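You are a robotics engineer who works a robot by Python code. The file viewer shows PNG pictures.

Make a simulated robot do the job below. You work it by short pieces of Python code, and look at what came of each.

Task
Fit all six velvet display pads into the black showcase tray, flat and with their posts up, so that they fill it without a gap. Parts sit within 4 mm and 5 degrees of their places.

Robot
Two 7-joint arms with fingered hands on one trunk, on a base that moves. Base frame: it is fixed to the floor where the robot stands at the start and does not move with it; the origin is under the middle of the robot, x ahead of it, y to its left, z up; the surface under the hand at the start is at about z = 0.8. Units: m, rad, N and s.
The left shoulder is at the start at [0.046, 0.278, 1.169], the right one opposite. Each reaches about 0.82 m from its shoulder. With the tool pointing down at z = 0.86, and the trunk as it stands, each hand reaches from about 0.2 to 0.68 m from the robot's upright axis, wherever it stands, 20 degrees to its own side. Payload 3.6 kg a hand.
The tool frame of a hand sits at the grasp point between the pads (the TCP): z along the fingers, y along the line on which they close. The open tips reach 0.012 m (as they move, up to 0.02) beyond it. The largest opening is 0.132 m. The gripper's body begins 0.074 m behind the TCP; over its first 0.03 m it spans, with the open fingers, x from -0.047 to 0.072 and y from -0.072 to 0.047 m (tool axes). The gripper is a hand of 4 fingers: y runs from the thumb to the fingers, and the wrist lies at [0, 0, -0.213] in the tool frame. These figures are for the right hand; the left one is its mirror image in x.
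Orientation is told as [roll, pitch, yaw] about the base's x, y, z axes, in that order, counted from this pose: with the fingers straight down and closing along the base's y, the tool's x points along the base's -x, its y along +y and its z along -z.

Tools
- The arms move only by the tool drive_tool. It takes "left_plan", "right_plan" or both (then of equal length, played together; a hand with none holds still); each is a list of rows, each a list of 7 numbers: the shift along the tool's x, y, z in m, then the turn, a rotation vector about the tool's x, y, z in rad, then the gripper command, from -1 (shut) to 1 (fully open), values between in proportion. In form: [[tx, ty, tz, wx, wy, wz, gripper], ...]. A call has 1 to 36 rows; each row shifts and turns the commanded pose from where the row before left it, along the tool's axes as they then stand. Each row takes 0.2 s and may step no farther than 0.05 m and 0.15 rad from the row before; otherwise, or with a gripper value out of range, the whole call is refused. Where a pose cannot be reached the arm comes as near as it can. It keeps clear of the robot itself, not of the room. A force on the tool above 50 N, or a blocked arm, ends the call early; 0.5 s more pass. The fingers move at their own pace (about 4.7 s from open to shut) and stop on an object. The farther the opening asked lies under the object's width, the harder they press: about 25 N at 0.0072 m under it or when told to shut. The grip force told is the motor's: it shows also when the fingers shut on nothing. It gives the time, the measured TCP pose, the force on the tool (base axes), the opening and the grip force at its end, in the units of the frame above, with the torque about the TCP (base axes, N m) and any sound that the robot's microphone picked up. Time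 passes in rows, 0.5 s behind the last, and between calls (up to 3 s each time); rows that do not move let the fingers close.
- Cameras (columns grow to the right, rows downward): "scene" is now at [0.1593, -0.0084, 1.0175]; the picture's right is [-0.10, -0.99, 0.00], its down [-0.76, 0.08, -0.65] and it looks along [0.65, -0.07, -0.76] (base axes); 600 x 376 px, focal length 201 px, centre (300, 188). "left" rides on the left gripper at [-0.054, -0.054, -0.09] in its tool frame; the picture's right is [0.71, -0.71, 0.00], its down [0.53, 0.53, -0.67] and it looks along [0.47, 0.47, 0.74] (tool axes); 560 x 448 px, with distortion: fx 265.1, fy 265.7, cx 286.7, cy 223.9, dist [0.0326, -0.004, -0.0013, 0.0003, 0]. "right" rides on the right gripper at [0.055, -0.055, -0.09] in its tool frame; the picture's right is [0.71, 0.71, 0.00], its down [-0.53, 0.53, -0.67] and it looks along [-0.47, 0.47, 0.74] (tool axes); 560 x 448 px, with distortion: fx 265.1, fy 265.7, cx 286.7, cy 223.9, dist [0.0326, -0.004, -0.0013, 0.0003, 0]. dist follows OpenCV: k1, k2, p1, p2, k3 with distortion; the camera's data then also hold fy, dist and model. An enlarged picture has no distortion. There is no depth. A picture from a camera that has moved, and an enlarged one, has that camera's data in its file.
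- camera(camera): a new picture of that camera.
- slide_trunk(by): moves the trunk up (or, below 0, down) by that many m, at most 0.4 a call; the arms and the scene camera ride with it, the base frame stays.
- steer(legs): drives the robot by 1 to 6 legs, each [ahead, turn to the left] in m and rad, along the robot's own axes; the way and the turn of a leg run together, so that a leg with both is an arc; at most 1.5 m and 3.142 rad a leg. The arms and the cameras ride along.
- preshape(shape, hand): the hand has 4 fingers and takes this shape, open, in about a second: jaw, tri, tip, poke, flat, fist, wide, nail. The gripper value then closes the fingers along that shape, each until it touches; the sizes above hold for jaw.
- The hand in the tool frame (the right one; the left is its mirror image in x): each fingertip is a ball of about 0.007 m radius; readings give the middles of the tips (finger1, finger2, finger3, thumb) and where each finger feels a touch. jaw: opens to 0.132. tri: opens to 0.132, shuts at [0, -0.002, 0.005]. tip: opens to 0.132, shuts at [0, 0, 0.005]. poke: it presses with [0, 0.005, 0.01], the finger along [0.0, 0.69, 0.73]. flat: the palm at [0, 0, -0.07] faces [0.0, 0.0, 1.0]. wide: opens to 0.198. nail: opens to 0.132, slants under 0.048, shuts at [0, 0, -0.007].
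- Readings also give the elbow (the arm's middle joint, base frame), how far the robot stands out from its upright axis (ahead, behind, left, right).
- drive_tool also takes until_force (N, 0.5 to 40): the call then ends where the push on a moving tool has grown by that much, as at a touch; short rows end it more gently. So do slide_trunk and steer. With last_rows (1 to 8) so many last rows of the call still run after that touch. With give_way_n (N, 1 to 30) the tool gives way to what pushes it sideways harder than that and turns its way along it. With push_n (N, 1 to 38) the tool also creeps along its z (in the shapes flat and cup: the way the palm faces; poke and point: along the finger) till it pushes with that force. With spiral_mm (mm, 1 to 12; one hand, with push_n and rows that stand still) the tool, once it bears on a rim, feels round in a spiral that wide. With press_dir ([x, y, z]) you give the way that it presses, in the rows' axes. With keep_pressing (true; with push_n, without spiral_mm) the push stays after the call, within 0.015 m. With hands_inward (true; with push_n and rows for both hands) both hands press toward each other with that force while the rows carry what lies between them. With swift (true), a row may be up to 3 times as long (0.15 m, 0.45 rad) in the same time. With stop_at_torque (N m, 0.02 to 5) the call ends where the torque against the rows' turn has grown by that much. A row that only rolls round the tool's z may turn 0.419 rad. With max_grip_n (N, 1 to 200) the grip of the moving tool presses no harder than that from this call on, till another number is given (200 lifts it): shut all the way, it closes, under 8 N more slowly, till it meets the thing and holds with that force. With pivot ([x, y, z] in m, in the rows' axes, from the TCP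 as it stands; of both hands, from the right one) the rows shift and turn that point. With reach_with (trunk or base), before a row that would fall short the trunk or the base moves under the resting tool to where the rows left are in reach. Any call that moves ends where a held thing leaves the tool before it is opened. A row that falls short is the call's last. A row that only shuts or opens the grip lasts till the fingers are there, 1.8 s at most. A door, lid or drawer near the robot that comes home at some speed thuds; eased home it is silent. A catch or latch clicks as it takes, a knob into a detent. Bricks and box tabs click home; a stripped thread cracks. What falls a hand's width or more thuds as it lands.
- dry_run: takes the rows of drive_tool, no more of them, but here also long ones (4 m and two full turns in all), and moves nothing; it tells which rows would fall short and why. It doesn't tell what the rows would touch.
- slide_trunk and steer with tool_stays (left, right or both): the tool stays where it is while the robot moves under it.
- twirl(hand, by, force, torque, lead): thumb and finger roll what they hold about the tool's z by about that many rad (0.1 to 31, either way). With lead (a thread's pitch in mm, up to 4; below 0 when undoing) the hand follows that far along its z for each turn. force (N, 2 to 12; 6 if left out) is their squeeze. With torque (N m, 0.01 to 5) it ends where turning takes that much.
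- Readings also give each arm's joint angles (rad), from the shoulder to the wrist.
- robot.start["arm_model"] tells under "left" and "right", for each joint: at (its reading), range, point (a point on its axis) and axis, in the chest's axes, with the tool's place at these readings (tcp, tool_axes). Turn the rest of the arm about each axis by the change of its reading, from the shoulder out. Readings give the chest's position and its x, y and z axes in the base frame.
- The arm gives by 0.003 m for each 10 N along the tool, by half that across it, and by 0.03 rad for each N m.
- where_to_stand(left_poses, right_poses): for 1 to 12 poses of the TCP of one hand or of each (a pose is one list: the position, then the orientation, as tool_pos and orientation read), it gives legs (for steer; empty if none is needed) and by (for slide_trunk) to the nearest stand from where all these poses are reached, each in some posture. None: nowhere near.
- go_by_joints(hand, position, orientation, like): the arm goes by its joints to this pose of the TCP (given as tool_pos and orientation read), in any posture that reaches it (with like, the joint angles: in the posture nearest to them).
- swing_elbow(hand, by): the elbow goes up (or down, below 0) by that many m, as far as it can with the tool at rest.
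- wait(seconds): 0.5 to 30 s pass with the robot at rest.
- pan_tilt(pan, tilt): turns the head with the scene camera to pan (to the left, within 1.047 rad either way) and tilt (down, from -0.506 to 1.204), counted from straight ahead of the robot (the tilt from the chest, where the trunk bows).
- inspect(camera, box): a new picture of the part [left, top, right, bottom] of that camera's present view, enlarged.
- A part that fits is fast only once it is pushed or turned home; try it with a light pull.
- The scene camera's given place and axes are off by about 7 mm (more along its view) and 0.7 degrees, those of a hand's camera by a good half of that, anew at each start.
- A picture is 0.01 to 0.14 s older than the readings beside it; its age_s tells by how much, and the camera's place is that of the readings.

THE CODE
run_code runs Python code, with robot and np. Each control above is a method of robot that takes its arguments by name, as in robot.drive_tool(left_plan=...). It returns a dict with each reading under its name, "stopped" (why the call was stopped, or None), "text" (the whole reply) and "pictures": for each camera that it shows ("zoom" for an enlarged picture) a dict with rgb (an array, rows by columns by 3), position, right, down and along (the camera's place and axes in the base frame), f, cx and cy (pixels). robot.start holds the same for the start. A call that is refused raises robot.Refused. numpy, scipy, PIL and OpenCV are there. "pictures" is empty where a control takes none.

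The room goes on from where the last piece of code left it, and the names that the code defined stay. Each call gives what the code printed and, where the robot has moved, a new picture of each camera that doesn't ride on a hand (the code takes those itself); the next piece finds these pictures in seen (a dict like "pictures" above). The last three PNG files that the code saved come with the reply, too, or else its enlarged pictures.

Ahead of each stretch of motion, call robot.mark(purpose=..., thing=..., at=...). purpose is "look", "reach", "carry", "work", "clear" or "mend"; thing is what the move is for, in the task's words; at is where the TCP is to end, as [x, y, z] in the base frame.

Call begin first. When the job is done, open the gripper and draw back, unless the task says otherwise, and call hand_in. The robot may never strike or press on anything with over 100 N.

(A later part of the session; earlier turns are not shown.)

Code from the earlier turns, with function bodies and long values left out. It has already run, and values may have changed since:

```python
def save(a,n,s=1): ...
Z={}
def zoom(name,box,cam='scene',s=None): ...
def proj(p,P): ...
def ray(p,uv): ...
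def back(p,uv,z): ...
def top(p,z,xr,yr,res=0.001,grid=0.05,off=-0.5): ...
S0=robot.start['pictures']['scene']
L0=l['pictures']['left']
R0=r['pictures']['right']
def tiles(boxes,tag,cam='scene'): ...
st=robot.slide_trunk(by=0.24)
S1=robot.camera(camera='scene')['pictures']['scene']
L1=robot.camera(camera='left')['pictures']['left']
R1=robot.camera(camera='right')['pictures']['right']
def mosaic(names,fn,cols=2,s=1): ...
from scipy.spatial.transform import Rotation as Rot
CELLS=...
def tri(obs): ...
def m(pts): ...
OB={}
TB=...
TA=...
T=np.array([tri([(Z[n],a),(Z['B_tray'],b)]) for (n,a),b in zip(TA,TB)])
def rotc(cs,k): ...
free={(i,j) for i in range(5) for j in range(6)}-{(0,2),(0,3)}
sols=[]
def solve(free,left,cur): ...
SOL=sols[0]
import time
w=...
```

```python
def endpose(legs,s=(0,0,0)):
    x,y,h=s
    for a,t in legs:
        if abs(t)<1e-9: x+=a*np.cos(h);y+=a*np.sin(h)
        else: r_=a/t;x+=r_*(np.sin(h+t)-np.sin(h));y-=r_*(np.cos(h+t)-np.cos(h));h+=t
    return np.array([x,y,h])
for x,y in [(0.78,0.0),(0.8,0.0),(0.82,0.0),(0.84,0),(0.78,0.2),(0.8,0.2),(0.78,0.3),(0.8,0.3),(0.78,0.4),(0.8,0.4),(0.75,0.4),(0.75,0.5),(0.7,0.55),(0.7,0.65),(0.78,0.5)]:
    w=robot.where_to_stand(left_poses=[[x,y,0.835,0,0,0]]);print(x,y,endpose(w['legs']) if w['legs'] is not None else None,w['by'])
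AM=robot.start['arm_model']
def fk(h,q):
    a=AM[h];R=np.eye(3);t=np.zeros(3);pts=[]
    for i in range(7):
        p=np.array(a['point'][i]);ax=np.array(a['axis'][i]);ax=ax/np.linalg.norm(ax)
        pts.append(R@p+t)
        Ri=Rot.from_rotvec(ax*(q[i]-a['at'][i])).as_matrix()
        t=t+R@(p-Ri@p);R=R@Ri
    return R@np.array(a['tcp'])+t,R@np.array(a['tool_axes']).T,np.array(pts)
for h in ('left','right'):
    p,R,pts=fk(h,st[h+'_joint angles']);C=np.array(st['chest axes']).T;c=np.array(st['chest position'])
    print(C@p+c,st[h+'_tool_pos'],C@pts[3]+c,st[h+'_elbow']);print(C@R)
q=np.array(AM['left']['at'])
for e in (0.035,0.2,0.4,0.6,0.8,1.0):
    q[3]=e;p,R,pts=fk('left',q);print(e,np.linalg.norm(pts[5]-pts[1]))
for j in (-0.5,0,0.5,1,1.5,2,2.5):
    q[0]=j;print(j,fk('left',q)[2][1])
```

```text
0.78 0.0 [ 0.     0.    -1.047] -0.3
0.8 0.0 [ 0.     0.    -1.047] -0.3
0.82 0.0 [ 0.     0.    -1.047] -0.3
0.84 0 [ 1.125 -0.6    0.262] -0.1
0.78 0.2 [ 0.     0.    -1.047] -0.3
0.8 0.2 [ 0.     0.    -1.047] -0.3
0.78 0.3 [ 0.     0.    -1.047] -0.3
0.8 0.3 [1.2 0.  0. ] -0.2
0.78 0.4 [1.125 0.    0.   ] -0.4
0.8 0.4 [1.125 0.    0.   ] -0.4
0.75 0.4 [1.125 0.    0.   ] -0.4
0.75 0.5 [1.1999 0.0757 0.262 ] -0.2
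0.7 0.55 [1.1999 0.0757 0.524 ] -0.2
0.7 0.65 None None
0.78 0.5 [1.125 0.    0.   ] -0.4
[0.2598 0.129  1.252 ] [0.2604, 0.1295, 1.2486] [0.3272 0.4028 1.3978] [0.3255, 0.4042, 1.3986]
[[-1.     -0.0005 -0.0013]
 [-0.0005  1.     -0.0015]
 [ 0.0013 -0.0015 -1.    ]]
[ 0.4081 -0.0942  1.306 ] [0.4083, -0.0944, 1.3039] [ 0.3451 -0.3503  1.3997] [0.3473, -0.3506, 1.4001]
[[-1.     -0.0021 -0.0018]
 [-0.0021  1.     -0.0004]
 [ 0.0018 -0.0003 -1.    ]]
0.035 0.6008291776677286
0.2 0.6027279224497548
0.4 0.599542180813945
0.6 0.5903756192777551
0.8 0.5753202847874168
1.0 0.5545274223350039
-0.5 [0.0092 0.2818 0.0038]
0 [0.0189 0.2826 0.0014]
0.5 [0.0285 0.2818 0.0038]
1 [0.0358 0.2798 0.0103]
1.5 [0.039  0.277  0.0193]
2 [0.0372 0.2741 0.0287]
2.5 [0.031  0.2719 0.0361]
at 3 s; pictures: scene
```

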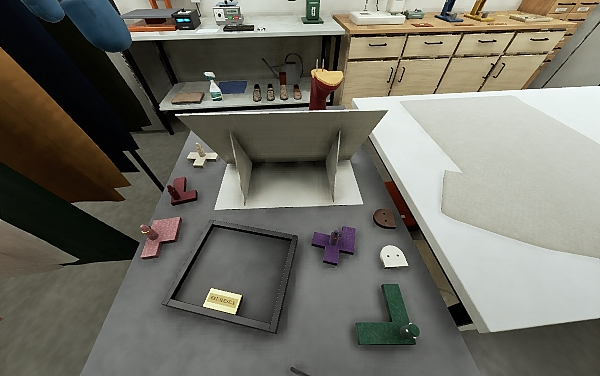

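```python
src=r'''
import numpy as np,cv2
from scipy.optimize import least_squares
from scipy.spatial.transform import Rotation as Rot
from scipy.ndimage import map_coordinates,gaussian_filter1d
PAR={};PRI={}
def setp(n,v,s,mean=None):
    PAR[n]=np.array(v,float);PRI[n]=(np.array(v if mean is None else mean,float),np.array(s,float)*np.ones(len(v)))
GN=['c','g','h','rp','ix','iy','w','rim','plz','plg','zt','rb','floor','rp2']
def G(P=None): return dict(zip(GN,(P or PAR)['geom']))
def outline(cells):
    S=set(cells);E={}
    for x,y in cells:
        if (x,y-1) not in S:E[(x-.5,y-.5)]=(x+.5,y-.5)
        if (x+1,y) not in S:E[(x+.5,y-.5)]=(x+.5,y+.5)
        if (x,y+1) not in S:E[(x+.5,y+.5)]=(x-.5,y+.5)
        if (x-1,y) not in S:E[(x-.5,y+.5)]=(x-.5,y-.5)
    v=[min(E)]
    while E[v[-1]]!=v[0]:v.append(E[v[-1]])
    v=np.array(v);a=v-np.roll(v,1,0);b=np.roll(v,-1,0)-v
    k=np.abs(a-b).sum(1)>0;v,a,b=v[k],a[k],b[k]
    na=np.c_[a[:,1],-a[:,0]];nb=np.c_[b[:,1],-b[:,0]]
    return v,na,nb,(a[:,0]*b[:,1]-a[:,1]*b[:,0])>0
OUT={n:outline(c) for n,c in CELLS.items()};SQ=outline([(0,0)])
def prism(V,na,nb,cvx,z0,z1,bottom=True,vert=True):
    n=len(V);o=np.ones((n,1));W=np.roll(V,-1,0);up=np.tile([0,0,1.],(n,1));NB=np.c_[nb,0*o];NA=np.c_[na,0*o]
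    E=[np.c_[V,z1*o,W,z1*o,up,NB,o]]
    if bottom:E.append(np.c_[V,z0*o,W,z0*o,-up,NB,.5*o])
    if vert:E.append(np.c_[V,z0*o,V,z1*o,NA,NB,.8*o][cvx])
    return np.vstack(E)
def padpoly(n,g):
    v,na,nb,cvx=OUT[n];return v*g['c']-g['g']*(na+nb)
def edges(kind,g):
    if kind=='tray':
        v,na,nb,cvx=SQ
        return np.vstack([prism(2*v*[g['ix']+g['w'],g['iy']+g['w']],na,nb,cvx,0,g['rim']),
          prism(2*v*[g['ix'],g['iy']],-na,-nb,cvx,0,g['rim'],False,False),
          prism(2*v*[g['c']/2-g['plg'],g['c']-g['plg']]+[-2*g['c'],0],na,nb,cvx,0,g['plz'],False,False)])
    v,na,nb,cvx=OUT[kind]
    return prism(padpoly(kind,g),na,nb,cvx,0,g['h'])
def kind(o): return o.split('@')[0]
def rv(v): return cv2.Rodrigues(np.asarray(v,float))[0]
def Rz(a): return rv([0,0,a])
def opose(o,P=None):
    P=P or PAR;v=P[o];R=rv([v[3],v[4],0])@Rz(v[5]);t=v[:3].copy()
    if '@T' in o:   # given in the tray's frame
        Rt,tt=opose(CUR['tray'],P);return Rt@R,tt+Rt@t
    t[2]+=P['geom'][10];return R,t
CUR={}
PICS={}
def addpic(name,p,cam,view,objs,hands=None,fitobjs=None,w=1):
    if 'v_'+view not in PAR:setp('v_'+view,np.zeros(6),[.0006]*3+[.0015]*3)
    rgb=np.asarray(p['rgb']).astype(np.float32);Y=rgb.mean(2)
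    F=np.stack([Y,1.3*(rgb[...,0]-rgb[...,1]),1.3*(rgb[...,2]-(rgb[...,0]+rgb[...,1])/2)],-1)
    R=np.array([p['right'],p['down'],p['along']]).T;u,s,vt=np.linalg.svd(R)
    PICS[name]=dict(p=p,cam=cam,view=view,objs=list(objs),fit=list(fitobjs or objs),F=F,R=u@vt,hands=hands or [],meas={},w=w)
def campose(q,P=None):
    P=P or PAR;m=P['m_'+q['cam']]+P['v_'+q['view']]
    return q['R']@rv(m[3:]),q['p']['position']+q['R']@m[:3]
def cp(q,P=None):
    if isinstance(q,str):q=PICS[q]
    R,t=campose(q,P);d=dict(q['p']);d.update(position=t,right=R[:,0],down=R[:,1],along=R[:,2]);return d
def mpts(o,c,idx,ts,P=None):
    g=G(P);R,t=opose(o,P);cl=R.T@(c-t);k=kind(o);E=edges(k,g)
    X=np.zeros((len(idx),3));m=idx>=0;e=E[idx[m]]
    x=e[:,:3]+(e[:,3:6]-e[:,:3])*ts[m,None];n1=e[:,6:9];n2=e[:,9:12];d=cl-x
    a=(d*n1).sum(1,keepdims=True);b=(d*n2).sum(1,keepdims=True)
    mm=np.where(a*b<0,np.abs(b)*n1+np.abs(a)*n2,n1+n2);mm/=np.linalg.norm(mm,axis=1,keepdims=True)
    X[m]=x+g['rb']*(mm-n1-n2)
    if (~m).any():
        r=g['rp2'] if k in('green','blue') else g['rp'];D=np.hypot(*cl[:2]);th=np.arctan2(cl[1],cl[0])+np.where(idx[~m]==-1,1,-1)*np.arccos(min(1,r/D))
        X[~m]=np.c_[r*np.cos(th),r*np.sin(th),g['h']+ts[~m]]
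    return X@R.T+t
def boxes(k,g):
    if k=='tray':
        a,b,w,h=g['ix'],g['iy'],g['w'],g['rim'];c=g['c']
        return [([a,-b-w,0],[a+w,b+w,h]),([-a-w,-b-w,0],[-a,b+w,h]),([-a-w,b,0],[a+w,b+w,h]),([-a-w,-b-w,0],[a+w,-b,h]),([-2.5*c+g['plg'],-c+g['plg'],0],[-1.5*c-g['plg'],c-g['plg'],g['plz']])]
    c=g['c'];s=c/2-g['g'];B=[];S=set(CELLS[k])
    for x,y in S:
        for dx,dy in((1,0),(0,1),(1,1)):
            if {(x+dx,y+dy),(x+dx,y),(x,y+dy)}<=S:B.append(([x*c-s,y*c-s,0],[(x+dx)*c+s,(y+dy)*c+s,g['h']]))
    return B
def hitcap(X,c,a,b,r):
    out=np.zeros(len(X),bool);d=c-X;L=np.linalg.norm(d,axis=1);d=d/L[:,None]
    for s in np.linspace(0,1,max(2,int(np.linalg.norm(b-a)/r*2.5))):
        p=a+(b-a)*s;t=np.clip(((p-X)*d).sum(1),0,L);out|=np.linalg.norm(X+t[:,None]*d-p,axis=1)<r
    return out
def occl(q,X,c,me,ispost):
    g=G();out=np.zeros(len(X),bool)
    for o in q['objs']:
        R,t=opose(o);x=(X-t)@R;cl=R.T@(c-t);d=cl-x;d[np.abs(d)<1e-9]=1e-9
        sh=0.0006 if o==me else -0.0002
        for lo,hi in boxes(kind(o),g):
            t0=(np.array(lo)+sh-x)/d;t1=(np.array(hi)-sh-x)/d
            a=np.minimum(t0,t1).max(1);b=np.maximum(t0,t1).min(1);out|=(a<b)&(b>0)&(a<1)
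        if kind(o)!='tray':
            hh=hitcap(x,cl,np.array([0,0,g['h']+.003]),np.array([0,0,g['h']+.044]),.012)
            out|=hh&~(ispost&(o==me))
    for a,b,r in q['hands']: out|=hitcap(X,c,a,b,r)
    return out
def measure(name,win_mm=1.5,step=0.004,thr=2.0):
    q=PICS[name];p=cp(q);c=p['position'];H,W=q['F'].shape[:2];q['meas']={}
    for o in q['fit']:
        g=G();E=edges(kind(o),g);R,t=opose(o);cl=R.T@(c-t);idx=[];ts=[];wt=[]
        for i,e in enumerate(E):
            L=np.linalg.norm(e[3:6]-e[:3]);n=max(1,int((L-.004)/step))
            for s in (0.002+(np.arange(n)+.5)/n*(L-.004))/L:
                d=cl-(e[:3]+s*(e[3:6]-e[:3]));d/=np.linalg.norm(d);a,b=d@e[6:9],d@e[9:12]
                if max(a,b)>0 and not(0<min(a,b)<0.1):idx.append(i);ts.append(s);wt.append(e[12])
        if kind(o)!='tray' and np.hypot(*cl[:2])>0.35*abs(cl[2]):
            for s in np.arange(.004,.027 if kind(o) in('green','blue') else .019,.003):
                for i in(-1,-2):idx.append(i);ts.append(s);wt.append(.6)
        idx=np.array(idx);ts=np.array(ts);wt=np.array(wt)
        X=mpts(o,c,idx,ts);uv=proj(p,X);tg=proj(p,mpts(o,c,idx,ts+1e-3))-uv
        ok=~occl(q,X,c,o,idx<0)&(uv[:,0]>6)&(uv[:,0]<W-6)&(uv[:,1]>6)&(uv[:,1]<H-6)
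        res=[]
        for j in np.where(ok)[0]:
            T=tg[j]/np.linalg.norm(tg[j]);N=np.array([-T[1],T[0]]);ppm=p['f']/((X[j]-c)@p['along'])/1000
            w=max(2.,win_mm*ppm);s=np.arange(-w-4,w+4.01,.5);tt=np.linspace(-1,1,7)*max(1.5,1.2*ppm)
            pts=uv[j]-.5+s[:,None,None]*N+tt[None,:,None]*T
            pr=cv2.remap(q['F'],pts[...,0].astype(np.float32),pts[...,1].astype(np.float32),cv2.INTER_LINEAR,borderMode=cv2.BORDER_REPLICATE).mean(1)
            sg=max(.9,.22*ppm);gr=np.linalg.norm(gaussian_filter1d(pr,2*sg,axis=0,order=1),axis=1)*2*sg
            sc=gr*np.exp(-.5*(s/w)**2);pk=np.r_[False,(gr[1:-1]>=gr[:-2])&(gr[1:-1]>gr[2:]),False]&(np.abs(s)<=w)
            if not pk.any():continue
            k=np.argmax(sc*pk)
            if gr[k]<thr:continue
            ds=.5*(gr[k-1]-gr[k+1])/(gr[k-1]-2*gr[k]+gr[k+1])*.5
            res.append([idx[j],ts[j],*(uv[j]+(s[k]+ds)*N),*N,q['w']*wt[j]*min(1,gr[k]/6)/np.hypot(.5,.3*ppm),ppm])
        if res:q['meas'][o]=np.array(res)
def presid(q,o,P=None):
    M=q['meas'][o];p=cp(q,P);uv=proj(p,mpts(o,p['position'],M[:,0].astype(int),M[:,1],P))
    return ((uv-M[:,2:4])*M[:,4:6]).sum(1)
COV={}
def solveP(names,free,iters=4,extra=None):
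    off={};n=0
    for f in free:off[f]=n;n+=len(PAR[f])
    for it in range(iters):
        A=np.zeros((n,n));b=np.zeros(n)
        def add(fun,deps,w):
            r=fun();deps=[d for d in dict.fromkeys(deps) if d in off]
            if not deps:return
            J=[];ix=[]
            for d in deps:
                for i in range(len(PAR[d])):
                    PAR[d][i]+=1e-6;J.append((fun()-r)/1e-6);PAR[d][i]-=1e-6;ix.append(off[d]+i)
            J=np.array(J).T;ww=w**2/(1+(r*w)**2) if w is not None else np.ones(len(r))
            A[np.ix_(ix,ix)]+=J.T@(J*ww[:,None]);b[ix]+=J.T@(r*ww)
        for nm in names:
            q=PICS[nm]
            for o in q['meas']: add(lambda:presid(q,o),['geom','m_'+q['cam'],'v_'+q['view'],o]+([CUR['tray']] if '@T' in o else []),q['meas'][o][:,6])
        for fun,deps in (extra or []): add(fun,deps,None)
        for f in free:
            i=np.arange(len(PAR[f]))+off[f];A[i,i]+=1/PRI[f][1]**2;b[i]+=(PAR[f]-PRI[f][0])/PRI[f][1]**2
        d=-np.linalg.solve(A,b)
        for f in free:PAR[f]+=d[off[f]:off[f]+len(PAR[f])]
    C=np.linalg.inv(A)
    for f in free:COV[f]=np.sqrt(np.diag(C))[off[f]:off[f]+len(PAR[f])]
def fit(names,free,wins=(2,1.2,.8),extra=None,quiet=False):
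    for w in wins:
        for nm in names:measure(nm,w)
        solveP(names,free,extra=extra)
    if not quiet:
        for nm in names:
            q=PICS[nm];print(nm,{o:(len(M),round(float(np.median(np.abs(presid(q,o))/M[:,7])),2)) for o,M in q['meas'].items()})
def overlay(name,s=1):
    q=PICS[name];p=cp(q);im=cv2.resize(np.asarray(p['rgb']).astype(np.uint8),None,fx=s,fy=s,interpolation=cv2.INTER_CUBIC)
    for o in q['objs']:
        n=len(edges(kind(o),G()));k=60 if kind(o)=='tray' else 14
        idx=np.repeat(np.arange(n),k);ts=np.tile(np.linspace(0,1,k),n);X=mpts(o,p['position'],idx,ts)
        X=X[~occl(q,X,p['position'],o,idx<0)]
        for u in proj(p,X)*s:
            if abs(u).max()<5000:cv2.circle(im,(int(u[0]),int(u[1])),1,(0,255,255),-1)
        for u in q['meas'].get(o,np.zeros((0,4)))[:,2:4]*s:cv2.circle(im,(int(u[0]),int(u[1])),1,(255,60,0),-1)
    return im
'''
open('vis.py','w').write(src);exec(src)
setp('geom',[.034,.0007,.012,.0095,.0855,.1025,.011,.025,.024,.0007,.798,.0007,.01,.0095],[.001,.001,.003,.002,.003,.003,.002,.004,.004,.001,.006,.0003,1e-6,.002])
setp('m_scene',np.zeros(6),[.005,.005,.008,.01,.01,.01]);setp('m_left',np.zeros(6),[.003,.003,.004,.006,.006,.006]);setp('m_right',np.zeros(6),[.003,.003,.004,.006,.006,.006])
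FLAT=[.05,.05,1e-5,1e-5,1e-5,.3]
for n,v in dict(tray=(.325,.111,-17.3),cream=(.726,.271,-6),red=(.5456,.3033,10.5),pink=(.424,.3225,3.5),purple=(.365,-.108,-19),green=(.1782,-.2012,-5.5),blue=(.892,.221,-8)).items():
    setp(n+'@0',[v[0],v[1],0,0,0,np.radians(v[2])],FLAT);CUR[n]=n+'@0'
ALL0=list(CUR.values())
for n in Z:
    if n[:2] in('A_','B_') and n!='B_sign': addpic(n,Z[n],'scene',n[0],ALL0,fitobjs=[o for o in ALL0 if o!='blue@0'])
# first the hand-picked corners
ex=[]
def cornerfun(pic,o,uv,vi,sig=1.5):
    uv=np.array(uv,float)
    def f():
        E=edges(kind(o),G());R,t=opose(o);return ((proj(cp(pic),E[vi,:3]@R.T+t)-uv)/sig).ravel()
    return (f,['geom','m_'+PICS[pic]['cam'],'v_'+PICS[pic]['view'],o])
def nearest(o,X):
    E=edges(kind(o),G());R,t=opose(o);V=E[:,:3]@R.T+t;d=np.linalg.norm(V[:,:2]-X[:2],axis=1)+(E[:,8]<.5)*1;return int(np.argmin(d))
for n in ['cream','red','pink','purple','green']:
    pr=[(a,b) for a,b in zip(OB['A_'+n][:-1],OB['B_'+n][:-1]) if b]
    vi=[nearest(n+'@0',tri([(Z['A_'+n],a),(Z['B_'+n],b)])) for a,b in pr]
    ex+=[cornerfun('A_'+n,n+'@0',[a for a,b in pr],vi),cornerfun('B_'+n,n+'@0',[b for a,b in pr],vi)]
for (n,a),b,X in zip(TA,TB,T):
    vi=[nearest('tray@0',X)];ex+=[cornerfun(n,'tray@0',[a],vi,2),cornerfun('B_tray','tray@0',[b],vi)]
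fr=['geom','m_scene','v_A','v_B']+ALL0
solveP([],fr,extra=ex)
def show(fr):
    for f in fr: print(f,PAR[f],'+-',(COV[f]*1000).round(1))
show(fr)
SC=[n for n in PICS]
t=time.time();fit(SC,fr);print(time.time()-t);show(fr)
mosaic([overlay(n) for n in ['A_purple','B_purple','A_green','B_tray','A_tnr','A_plate']],'za.png')
```

```text
geom [0.0339 0.0008 0.0117 0.0095 0.0852 0.102  0.0114 0.0247 0.0247 0.0007 0.7977 0.0007 0.01   0.0095] +- [0.1 0.1 2.  2.  0.4 0.5 0.2 2.  2.  0.1 4.6 0.3 0.  2. ]
m_scene [ 0.0001  0.     -0.0009  0.0093 -0.0026  0.0022] +- [4.9 4.6 6.  1.7 6.5 7.5]
v_A [ 0.0001 -0.0001  0.0001 -0.0003 -0.0001  0.0004] +- [0.5 0.5 0.6 1.2 1.1 1.1]
v_B [-0.0001  0.0001 -0.0001  0.0005  0.     -0.0003] +- [0.5 0.6 0.6 1.2 1.2 1.1]
tray@0 [ 0.3296  0.1126  0.     -0.      0.     -0.3023] +- [6.  5.2 0.  0.  0.  9.9]
cream@0 [ 0.733   0.2733 -0.      0.     -0.     -0.1212] +- [ 6.8  7.5  0.   0.   0.  11.3]
red@0 [0.55   0.306  0.     0.     0.     0.2085] +- [ 6.7  6.3  0.   0.   0.  10.4]
pink@0 [ 0.428   0.3254 -0.      0.      0.      0.0781] +- [ 6.7  5.7  0.   0.   0.  10.4]
purple@0 [ 0.3696 -0.1093  0.     -0.      0.     -0.3436] +- [ 6.   5.3  0.   0.   0.  10.2]
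green@0 [ 0.1805 -0.2002 -0.      0.     -0.     -0.1023] +- [ 6.2  5.   0.   0.   0.  10.1]
blue@0 [ 0.892   0.221   0.      0.      0.     -0.1396] +- [ 50.  50.   0.   0.   0. 300.]
A_cream {'cream@0': (116, 0.15), 'red@0': (16, 0.18)}
A_red {'tray@0': (4, 0.06), 'cream@0': (63, 0.13), 'red@0': (112, 0.11), 'pink@0': (2, 0.01)}
A_pink {'tray@0': (30, 0.27), 'red@0': (11, 0.11), 'pink@0': (121, 0.1)}
A_purple {'purple@0': (115, 0.1)}
A_green {'green@0': (141, 0.14)}
A_tfl {'tray@0': (88, 0.1), 'red@0': (9, 0.12)}
A_tfr {'tray@0': (97, 0.07), 'purple@0': (18, 0.1)}
A_tnl {'tray@0': (80, 0.15)}
A_tnr {'tray@0': (70, 0.16)}
A_plate {'tray@0': (83, 0.02)}
B_cream {'cream@0': (114, 0.18), 'red@0': (33, 0.25)}
B_red {'tray@0': (8, 0.15), 'cream@0': (49, 0.19), 'red@0': (116, 0.13), 'pink@0': (21, 0.05)}
B_pink {'tray@0': (50, 0.1), 'red@0': (1, 0.06), 'pink@0': (121, 0.08)}
B_purple {'tray@0': (73, 0.07), 'purple@0': (118, 0.11)}
B_green {'green@0': (125, 0.15)}
B_tfl {'tray@0': (118, 0.1), 'red@0': (26, 0.06), 'pink@0': (52, 0.08)}
B_tfr {'tray@0': (135, 0.1), 'purple@0': (55, 0.08)}
B_tnl {'tray@0': (142, 0.05)}
B_tnr {'tray@0': (135, 0.07)}
B_tray {'tray@0': (469, 0.2), 'pink@0': (121, 0.11), 'purple@0': (77, 0.14)}
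5.936607837677002
geom [0.034  0.0009 0.0135 0.0099 0.0859 0.1025 0.0114 0.0255 0.0254 0.0008 0.7971 0.0003 0.01   0.009 ] +- [0.1 0.  0.1 0.1 0.3 0.4 0.1 0.1 0.2 0.  4.5 0.1 0.  0.1]
m_scene [ 0.0001 -0.0002 -0.0016  0.0095 -0.002   0.0016] +- [4.9 4.6 5.9 1.2 6.5 7.4]
v_A [ 0.0001  0.0001 -0.0002  0.0006  0.0001 -0.    ] +- [0.4 0.5 0.5 1.1 1.1 1.1]
v_B [-0.     -0.0001  0.0002 -0.0004 -0.0001  0.0001] +- [0.4 0.5 0.5 1.1 1.1 1.1]
tray@0 [ 0.3297  0.1127  0.     -0.     -0.     -0.3024] +- [5.9 5.1 0.  0.  0.  9.8]
cream@0 [ 0.7318  0.2729 -0.      0.     -0.     -0.1353] +- [ 6.6  7.4  0.   0.   0.  10. ]
red@0 [ 0.549   0.3058  0.     -0.      0.      0.2065] +- [6.6 6.2 0.  0.  0.  9.9]
pink@0 [ 0.4274  0.325  -0.      0.     -0.      0.0739] +- [6.7 5.6 0.  0.  0.  9.9]
purple@0 [ 0.369  -0.1096  0.      0.      0.     -0.3411] +- [6.  5.3 0.  0.  0.  9.9]
green@0 [ 0.1801 -0.2006 -0.      0.      0.     -0.1005] +- [6.2 4.9 0.  0.  0.  9.9]
blue@0 [ 0.892   0.221   0.      0.      0.     -0.1396] +- [ 50.  50.   0.   0.   0. 300.]
at 3 s; pictures: za.png
```

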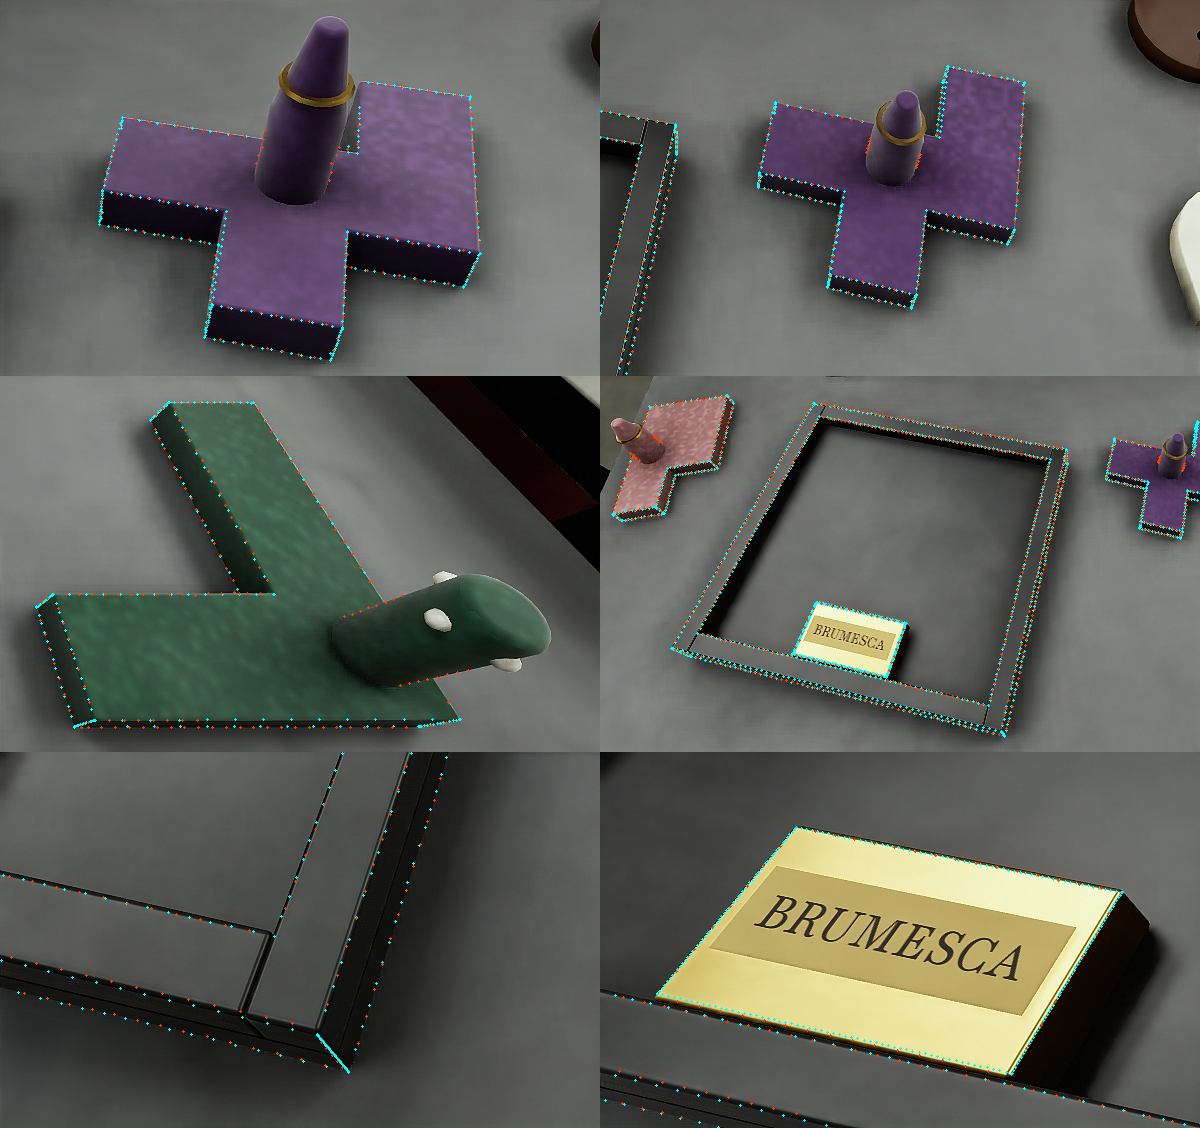

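```python
R00=np.diag([-1.,1,-1])
def Rtool(o): return Rot.from_euler('xyz',o).as_matrix()@R00
def ori(R): return Rot.from_matrix(R@R00.T).as_euler('xyz')
def tool(st,h): return Rtool(st[h+'_orientation']),np.array(st[h+'_tool_pos'],float)
def handcaps(st):
    C=[]
    for h in('left','right'):
        R,t=tool(st,h)
        for f in np.array(st[h+'_fingertips']):
            r_=np.hypot(*f[:2]);u=np.r_[f[:2]/r_,0];k=np.clip((r_-.007)/.066,0,1)
            kn=u*(.032+.031*k)+[0,0,-.022];b=u*.033+[0,0,-.075]
            C+=[(R@f+t,R@kn+t,.0115),(R@kn+t,R@b+t,.0125)]
        C.append((R@[0,0,-.095]+t,R@[0,0,-.22]+t,.042))
    return C
s0=robot.start
addpic('L0',L0,'left','L0',ALL0,handcaps(s0),['tray@0','pink@0'])
addpic('R0',R0,'right','R0',ALL0,handcaps(s0),['tray@0','purple@0'])
tiles(dict(tray=[170,0,370,140],pink=[95,0,205,100]),'LB_','left');tiles(dict(purple=[255,0,355,80]),'RB_','right')
for n in('LB_tray','LB_pink'):addpic(n,Z[n],'left','L1',ALL0,handcaps(st),['tray@0','pink@0'])
for n in('RB_blue','RB_mid','RB_tray','RB_purple'):addpic(n,Z[n],'right','R1',ALL0,handcaps(st))
HN=['L0','R0','LB_tray','LB_pink','RB_blue','RB_mid','RB_tray','RB_purple']
mosaic([overlay(n) for n in HN],'za.png',3)
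```

```text
at 3 s; pictures: za.png
```

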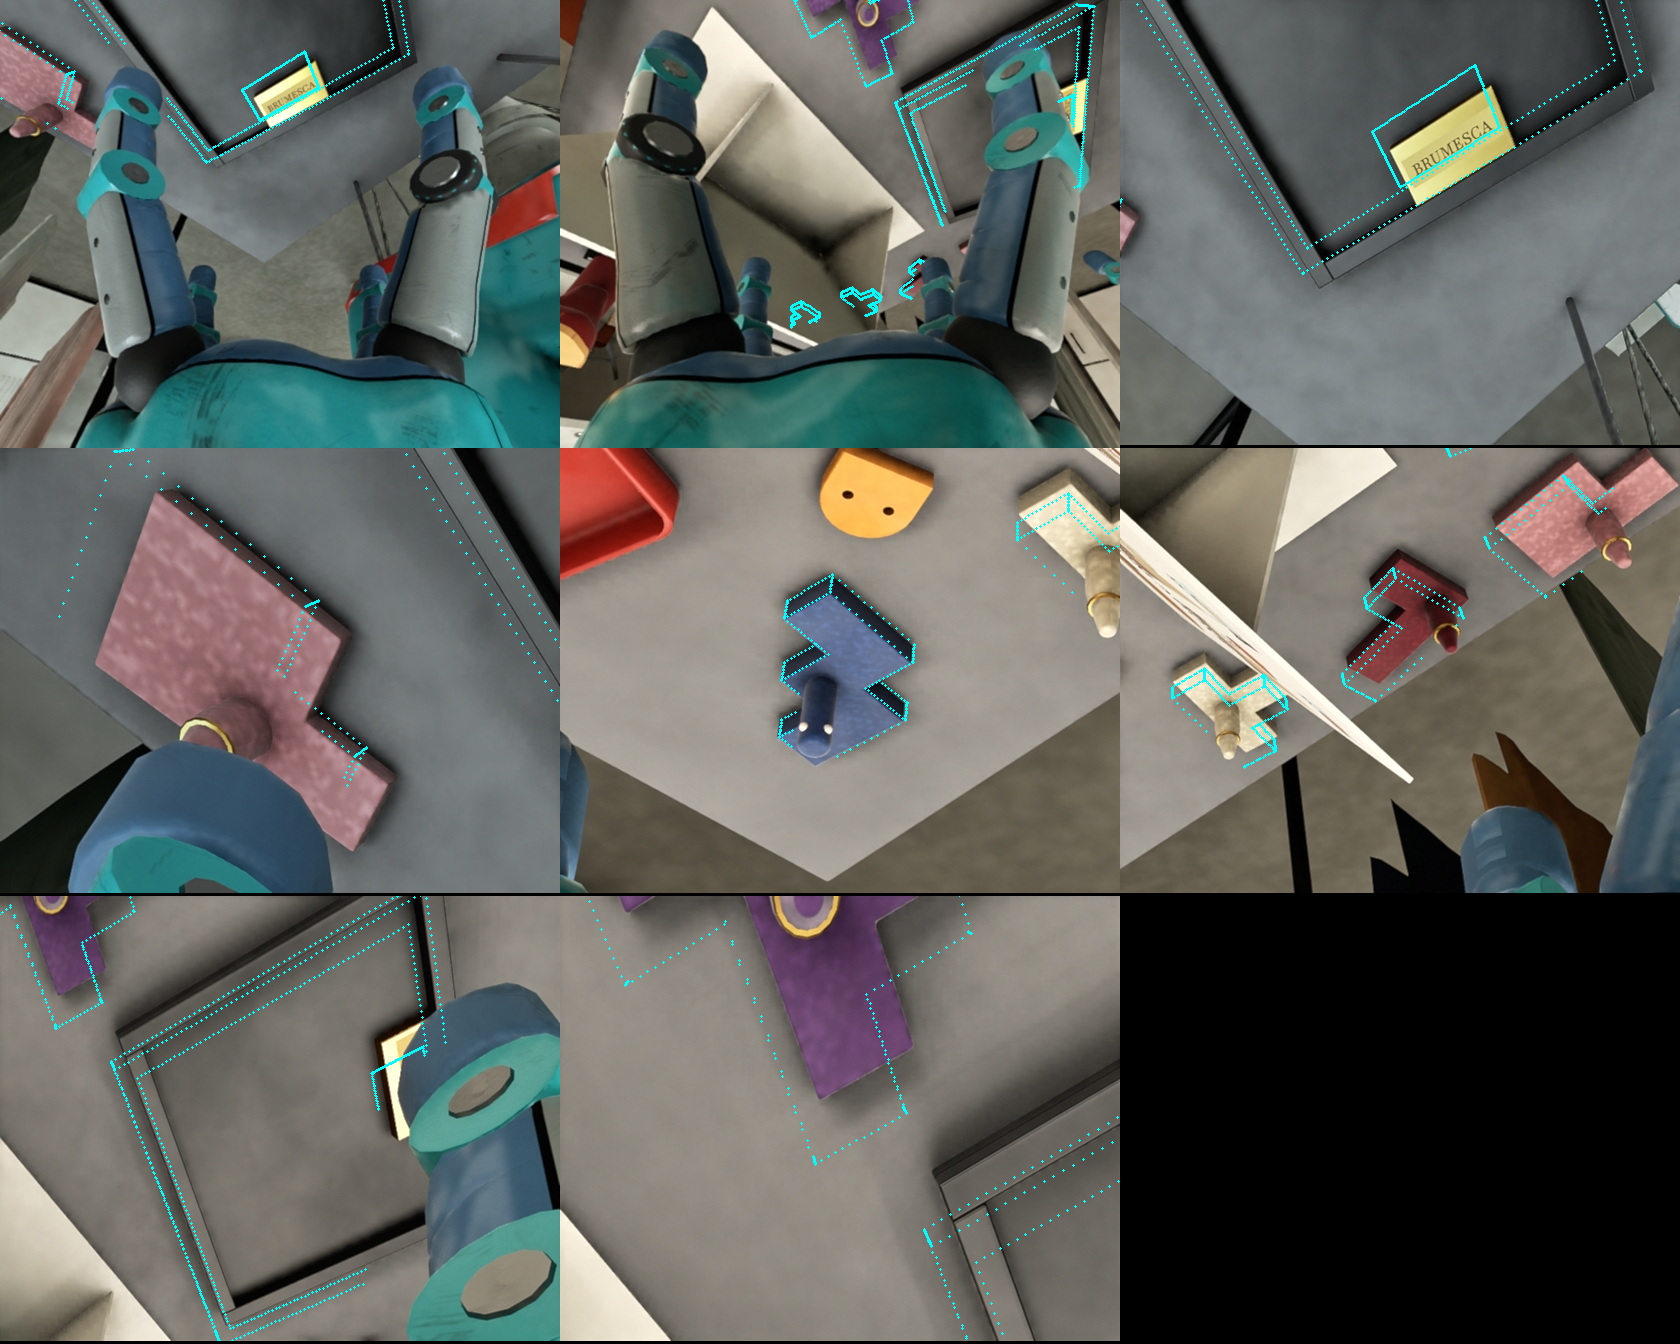

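```python
def pick(pic,o,uvs,sig=1.5):
    z=G()['zt']+(G()['rim'] if kind(o)=='tray' else G()['h'])
    return cornerfun(pic,o,uvs,[nearest(o,X+[.013,0.002,0]) for X in back(cp(pic),uvs,z)],sig)
def m2(pts): return [(q[0]%560,q[1]%448) for q in pts]
ex2=[pick('L0','tray@0',[(219,167),(416,62),(315,61),(254,97)]),pick('R0','tray@0',[(392,223)]),pick('R0','purple@0',[(310,69),(334,56)]),
 pick('LB_tray','tray@0',m2([(1319,288),(1653,89),(1492,86),(1391,151)])),pick('LB_pink','pink@0',m2([(161,493),(95,664),(355,851),(389,779)])),
 pick('RB_tray','tray@0',m2([(230,1329)])),pick('RB_purple','purple@0',m2([(820,1099),(912,1048)])),pick('RB_mid','red@0',m2([(1378,683),(1346,663)])),pick('RB_mid','pink@0',m2([(1538,578)]))]
Xb=back(cp('RB_blue'),[(542/2,293/2),(449/2,343/2),(704/2,430/2),(687/2,545/2),(511/2,635/2),(434/2,576/2)],0.811)
ex2.append(cornerfun('RB_blue','blue@0',[(542/2,293/2),(449/2,343/2),(704/2,430/2),(687/2,545/2),(511/2,635/2),(434/2,576/2)],[nearest('blue@0',X) for X in Xb]))
def allfree(): return [k for k in PAR]
solveP(SC,allfree(),extra=ex2,iters=6)
print([np.abs(f()).max().round(1) for f,d in ex2])
fit(SC+HN,allfree(),quiet=True);show(allfree())
mosaic([overlay(n) for n in HN],'za.png',3)
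```

```text
[np.float64(0.8), np.float64(3.7), np.float64(1.7), np.float64(0.9), np.float64(3.2), np.float64(4.5), np.float64(1.1), np.float64(2.3), np.float64(6.3), np.float64(0.5)]
geom [0.0341 0.0008 0.0135 0.0099 0.0859 0.1026 0.0113 0.0257 0.0256 0.0008 0.7974 0.0003 0.01   0.009 ] +- [0.1 0.  0.1 0.1 0.2 0.2 0.1 0.1 0.1 0.  2.3 0.1 0.  0.1]
m_scene [ 0.0048  0.0069 -0.0079  0.0102 -0.0021  0.0016] +- [2.2 2.1 2.2 1.1 2.7 3.1]
m_left [-0.     -0.0012 -0.0034  0.0018 -0.0021  0.0033] +- [2.1 2.1 2.3 2.2 2.9 3. ]
m_right [ 0.0011  0.0024  0.0032 -0.0083  0.0028 -0.0004] +- [2.1 2.  2.3 1.4 2.9 3.1]
tray@0 [ 0.3198  0.1089  0.     -0.     -0.     -0.3021] +- [2.2 2.1 0.  0.  0.  3.9]
cream@0 [ 0.7224  0.2694 -0.      0.     -0.     -0.134 ] +- [2.6 2.7 0.  0.  0.  4.1]
red@0 [ 0.5393  0.3023  0.     -0.      0.      0.2071] +- [2.5 2.4 0.  0.  0.  4. ]
pink@0 [ 0.4175  0.3214  0.      0.     -0.      0.0749] +- [2.5 2.3 0.  0.  0.  4. ]
purple@0 [ 0.3593 -0.1132  0.      0.      0.     -0.3407] +- [2.2 2.1 0.  0.  0.  4. ]
green@0 [ 0.1703 -0.2042 -0.      0.      0.     -0.1005] +- [2.3 2.2 0.  0.  0.  4. ]
blue@0 [ 0.8983  0.2329  0.      0.     -0.     -0.1478] +- [2.7 3.2 0.  0.  0.  4.3]
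v_A [-0.      0.     -0.0002  0.0004  0.0003 -0.0001] +- [0.4 0.5 0.5 1.1 1.1 1.1]
v_B [ 0.0001  0.0001  0.0001 -0.0001 -0.0003  0.0001] +- [0.4 0.5 0.5 1.1 1.1 1.1]
v_L0 [-0.0001  0.0002  0.0004 -0.0009 -0.0003 -0.0004] +- [0.5 0.5 0.5 1.3 1.2 1.1]
v_R0 [ 0.      0.0003  0.0001 -0.0011 -0.002  -0.0004] +- [0.5 0.5 0.5 1.3 1.2 1.2]
v_L1 [ 0.0001 -0.0002 -0.0005  0.001   0.0001  0.0006] +- [0.5 0.5 0.5 1.3 1.2 1.1]
v_R1 [ 0.     -0.0002 -0.      0.0005  0.0022  0.0004] +- [0.5 0.5 0.5 1.3 1.2 1.2]
at 3 s; pictures: za.png
```

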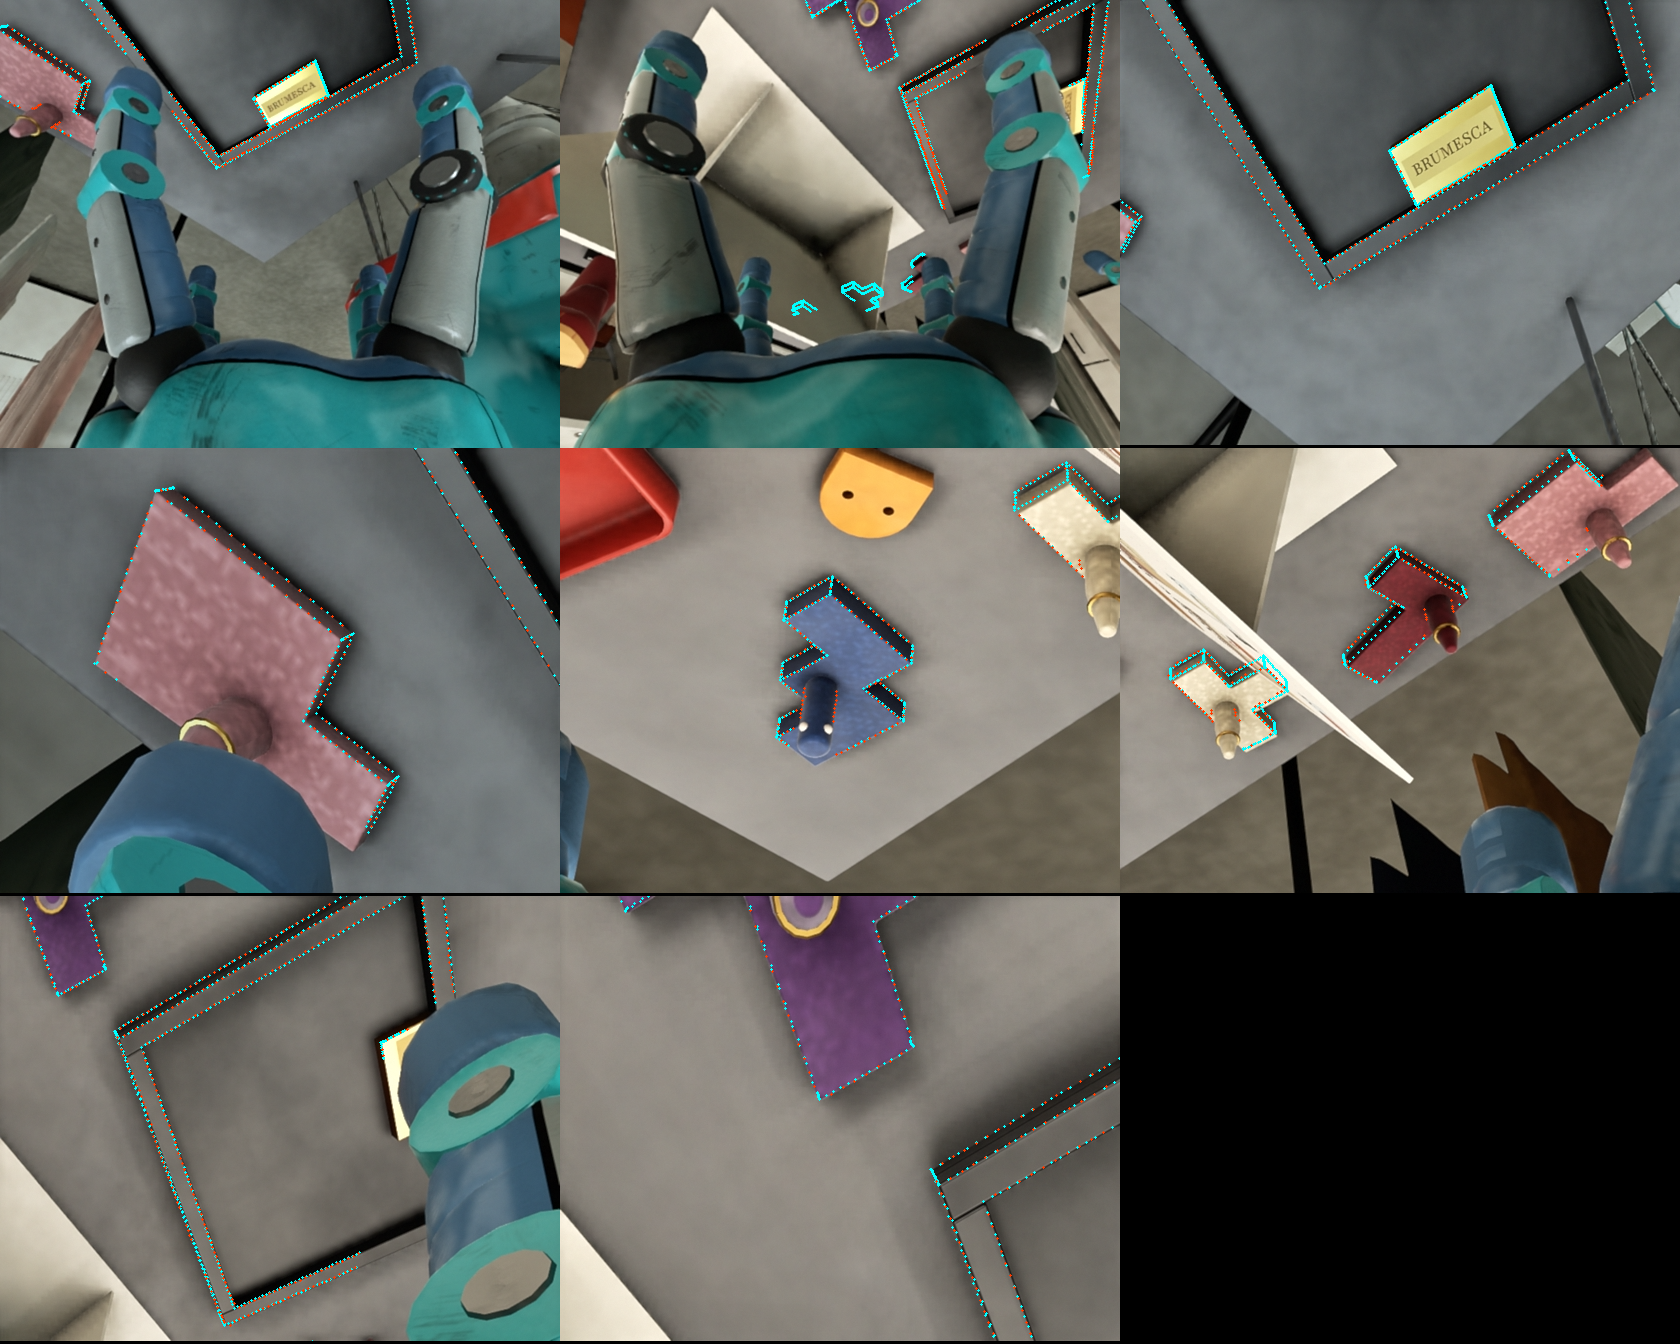

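```python
for c in('scene','left','right'):
    v=np.r_[PAR['m_'+c],0,0,0];s=np.r_[PRI['m_'+c][1],.005,.004,.004];setp('m_'+c,v,s,np.zeros(9))
def campose(q,P=None):
    P=P or PAR;m_=P['m_'+q['cam']][:6]+P['v_'+q['view']]
    return q['R']@rv(m_[3:]),q['p']['position']+q['R']@m_[:3]
def cp(q,P=None):
    if isinstance(q,str):q=PICS[q]
    R,t=campose(q,P);d=dict(q['p']);k=(P or PAR)['m_'+q['cam']][6:];f=d['f']
    d.update(position=t,right=R[:,0],down=R[:,1],along=R[:,2],f=f*(1+k[0]),fy=d.get('fy',f)*(1+k[0]),cx=d['cx']+f*k[1],cy=d['cy']+f*k[2]);return d
fit(SC+HN,allfree(),wins=(2.5,1.5,1),quiet=True);show(allfree())
for nm in HN:
    q=PICS[nm];print(nm,{o:(len(M),round(float(np.median(np.abs(presid(q,o))/M[:,7])),2)) for o,M in q['meas'].items()})
addpic('S0',S0,'scene','A',ALL0);addpic('S1',S1,'scene','B',ALL0);addpic('R1',R1,'right','R1',ALL0);addpic('L1',L1,'left','L1',ALL0)
for a,b in [((153,279),(328,466)),((148,346),(313,501)),((193,167),(347,371)),((220,273),(347,429))]:
    print('hide',tri([(cp('S0'),np.array(a)/2.5),(cp('S1'),np.array(b)/2.5)]))
print('sign corner',tri([(cp('S1'),(438/2.5,286/2.5)),(cp('R1'),(522/1.5,375/1.5))]), back(cp('S1'),[(970/2.5,275/2.5)],1.06))
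from scipy.interpolate import PchipInterpolator
from scipy.spatial.transform import Slerp
def gv(w): return float(np.clip(w/0.066-1,-1,1))
def Ry(psi): return Rtool([0,0,np.radians(psi)])
def rows_from(poses,R,t,grip):
    out=[]
    for i,(R2,t2) in enumerate(poses):
        g=grip[i] if np.ndim(grip) else grip
        out.append([*map(float,R.T@(t2-t)),*map(float,Rot.from_matrix(R.T@R2).as_rotvec()),float(g)]);R,t=R2,t2
    return out
def target(n):
    (i,j),k=SOL[n];g=G();Rt,tt=opose(CUR['tray'])
    return Rt@Rz(k*np.pi/2),tt+Rt@[(i-2)*g['c'],(j-2.5)*g['c'],g['floor']]
for n in SOL: print(n,target(n)[1])
def dry(h,wps,dz=0):
    R,t=tool(st,h);rows=rows_from([(Ry(w[3]),np.array(w[:3])+[0,0,dz]) for w in wps],R,t,-.4)
    d=robot.dry_run(**{h+'_plan':rows});print(d['text']);return d
d=dry('right',[(.359,-.113,.9,-15),(.359,-.113,.833,-15),(.359,-.113,.9,-15),(.272,.07,.88,-103),(.272,.07,.843,-103),(.272,.07,.92,-103),(.17,-.204,.92,-80),(.17,-.204,.833,-80),(.17,-.204,.9,-80),(.3,-.1,.92,0),(.38,.072,.92,88),(.38,.072,.843,88)],.14)
print(d.keys())
d=dry('left',[(.45,.32,.95,-80),(.539,.302,.9,-80),(.539,.302,.833,-80),(.539,.302,.92,-80),(.4,.25,.92,0),(.327,.018,.92,71),(.327,.018,.843,71),(.327,.018,.92,71),(.4175,.321,.92,112),(.4175,.321,.833,112),(.4175,.321,.9,112),(.4,.137,.9,0),(.4,.137,.843,0)],.14)
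```

```text
geom [0.0341 0.0009 0.0133 0.0099 0.0858 0.1027 0.0112 0.0254 0.0253 0.0008 0.7968 0.     0.01   0.009 ] +- [0.1 0.  0.1 0.1 0.2 0.3 0.1 0.1 0.1 0.  2.3 0.1 0.  0.1]
m_scene [ 0.006   0.0064 -0.0061  0.0104 -0.0028  0.0011 -0.0034  0.0015 -0.0025] +- [2.2 2.2 2.4 1.8 2.7 3.1 1.8 0.7 1.8]
m_left [ 0.0007 -0.0027 -0.002   0.0031 -0.0013  0.0008 -0.0024  0.0009 -0.0025] +- [2.2 2.1 2.4 3.2 2.9 3.1 3.1 1.7 2.3]
m_right [ 0.0023  0.0043  0.0019 -0.0052 -0.0046 -0.0028  0.0037 -0.0052  0.0024] +- [2.1 2.  2.5 2.4 2.9 3.1 2.1 1.3 2. ]
tray@0 [ 0.3201  0.1084 -0.     -0.     -0.     -0.3009] +- [2.2 2.1 0.  0.  0.  3.9]
cream@0 [ 0.7221  0.2701 -0.      0.     -0.     -0.132 ] +- [2.7 2.8 0.  0.  0.  4.1]
red@0 [ 0.5389  0.3024  0.     -0.      0.      0.2094] +- [2.6 2.4 0.  0.  0.  4. ]
pink@0 [ 0.4174  0.3212 -0.      0.     -0.      0.0769] +- [2.6 2.3 0.  0.  0.  4. ]
purple@0 [ 0.3594 -0.1137  0.      0.      0.     -0.3395] +- [2.2 2.2 0.  0.  0.  4. ]
green@0 [ 0.171  -0.2049 -0.      0.      0.     -0.1   ] +- [2.3 2.2 0.  0.  0.  4. ]
blue@0 [ 0.8969  0.2302 -0.     -0.      0.     -0.1489] +- [2.9 3.2 0.  0.  0.  4.4]
v_A [-0.0002  0.0001 -0.0004  0.0001  0.0002 -0.0001] +- [0.4 0.5 0.5 1.1 1.1 1.1]
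v_B [ 0.0002 -0.0001  0.0003  0.0002 -0.0003  0.0001] +- [0.4 0.5 0.5 1.1 1.1 1.1]
v_L0 [-0.0001  0.0003  0.0001 -0.0007 -0.0006 -0.0005] +- [0.5 0.5 0.5 1.3 1.2 1.1]
v_R0 [-0.0003 -0.0001  0.0003 -0.0009 -0.0015 -0.0017] +- [0.5 0.5 0.5 1.3 1.2 1.2]
v_L1 [ 0.0002 -0.0004 -0.0002  0.0009  0.0005  0.0005] +- [0.5 0.5 0.5 1.3 1.2 1.1]
v_R1 [ 0.0004  0.0002 -0.0002  0.0005  0.0012  0.0015] +- [0.5 0.5 0.5 1.3 1.2 1.2]
L0 {'tray@0': (221, 0.48), 'pink@0': (55, 0.1)}
R0 {'tray@0': (271, 0.59), 'purple@0': (40, 0.12)}
LB_tray {'tray@0': (233, 0.29), 'pink@0': (8, 0.08)}
LB_pink {'tray@0': (30, 0.08), 'pink@0': (94, 0.08)}
RB_blue {'cream@0': (50, 0.22), 'blue@0': (131, 0.11)}
RB_mid {'cream@0': (101, 0.22), 'red@0': (123, 0.14), 'pink@0': (50, 0.08)}
RB_tray {'tray@0': (281, 0.24), 'purple@0': (27, 0.1)}
RB_purple {'tray@0': (64, 0.08), 'purple@0': (30, 0.13)}
hide [0.608  0.4621 0.8008]
hide [0.6102 0.5226 0.7351]
hide [0.7332 0.4644 0.8486]
hide [0.7439 0.5304 0.7394]
sign corner [0.5327 0.1909 1.0627] [[ 0.5102 -0.2257  1.06  ]]
purple [0.2724 0.0697 0.8068]
blue [0.3027 0.1673 0.8068]
red [0.3274 0.017  0.8068]
cream [0.3453 0.1897 0.8068]
green [0.3801 0.072  0.8068]
pink [0.4003 0.137  0.8068]
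right hand would fall short: row 4, 5, 6, 7, 8, 9, 10 (row 4: the arm would meet the other arm; short by 0.052 m and 0.384 rad; another posture of the arm reaches the last pose; with reach_with the robot looks for a place from which the rows are in reach)
right fingertips at the last pose, as now bent (base frame): [[0.377, 0.0, 0.98], [0.308, 0.075, 0.98], [0.382, 0.144, 0.98], [0.452, 0.07, 0.98]]
dict_keys(['stopped', 'text', 'right hand would fall short', 'right fingertips at the last pose, as now bent (base frame)', 'pictures'])
every row is in reach
left fingertips at the last pose, as now bent (base frame): [[0.472, 0.137, 0.981], [0.399, 0.21, 0.981], [0.326, 0.137, 0.981], [0.399, 0.064, 0.981]]
at 3 s; pictures: scene
```

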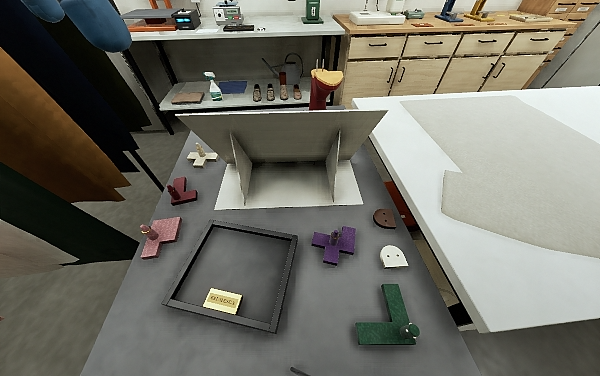

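```python
def planex(p,uv,x):
    d=ray(p,uv);return p['position']+(x-p['position'][0])/d[:,:1]*d
print('orange',planex(cp('S1'),np.array([(328,466),(160,285),(0,117)])/2.5,.608))
print('navy',planex(cp('S1'),np.array([(347,371),(200,180),(105,50)])/2.5,.733))
def lineplane(p,a,b):
    d=ray(p,[a,b]);n=np.cross(d[0],d[1]);return n/np.linalg.norm(n),p['position']
def online(p,uvs,pl):
    d=ray(p,uvs);n,o=pl;return p['position']+(((o-p['position'])@n)/(d@n))[:,None]*d
pl=lineplane(cp('L1'),(0,230/1.5),(183/1.5,100/1.5))
print('green',online(cp('S1'),np.array([(350,605),(0,405)])/2.5,pl))
pl=lineplane(cp('RB_mid'),(1560-1120,580-448),(1645-1120,670-448))
print('green',online(cp('S1'),np.array([(350,605),(0,405)])/2.5,pl))
zoom('za',[0,0,300,188]);zoom('zb',[0,150,300,338]);zoom('zc',[0,150,200,448],'left')
```

```text
orange [[0.608  0.4641 0.7999]
 [0.608  0.459  1.038 ]
 [0.608  0.4588 1.1616]]
navy [[0.733  0.4644 0.8486]
 [0.733  0.4664 1.0797]
 [0.733  0.4634 1.1779]]
green [[0.4819 0.4572 0.679 ]
 [0.4721 0.4937 1.0222]]
green [[0.4904 0.4692 0.6641]
 [0.4138 0.402  1.0653]]
at 3 s; pictures: za.png, zb.png, zc.png
```

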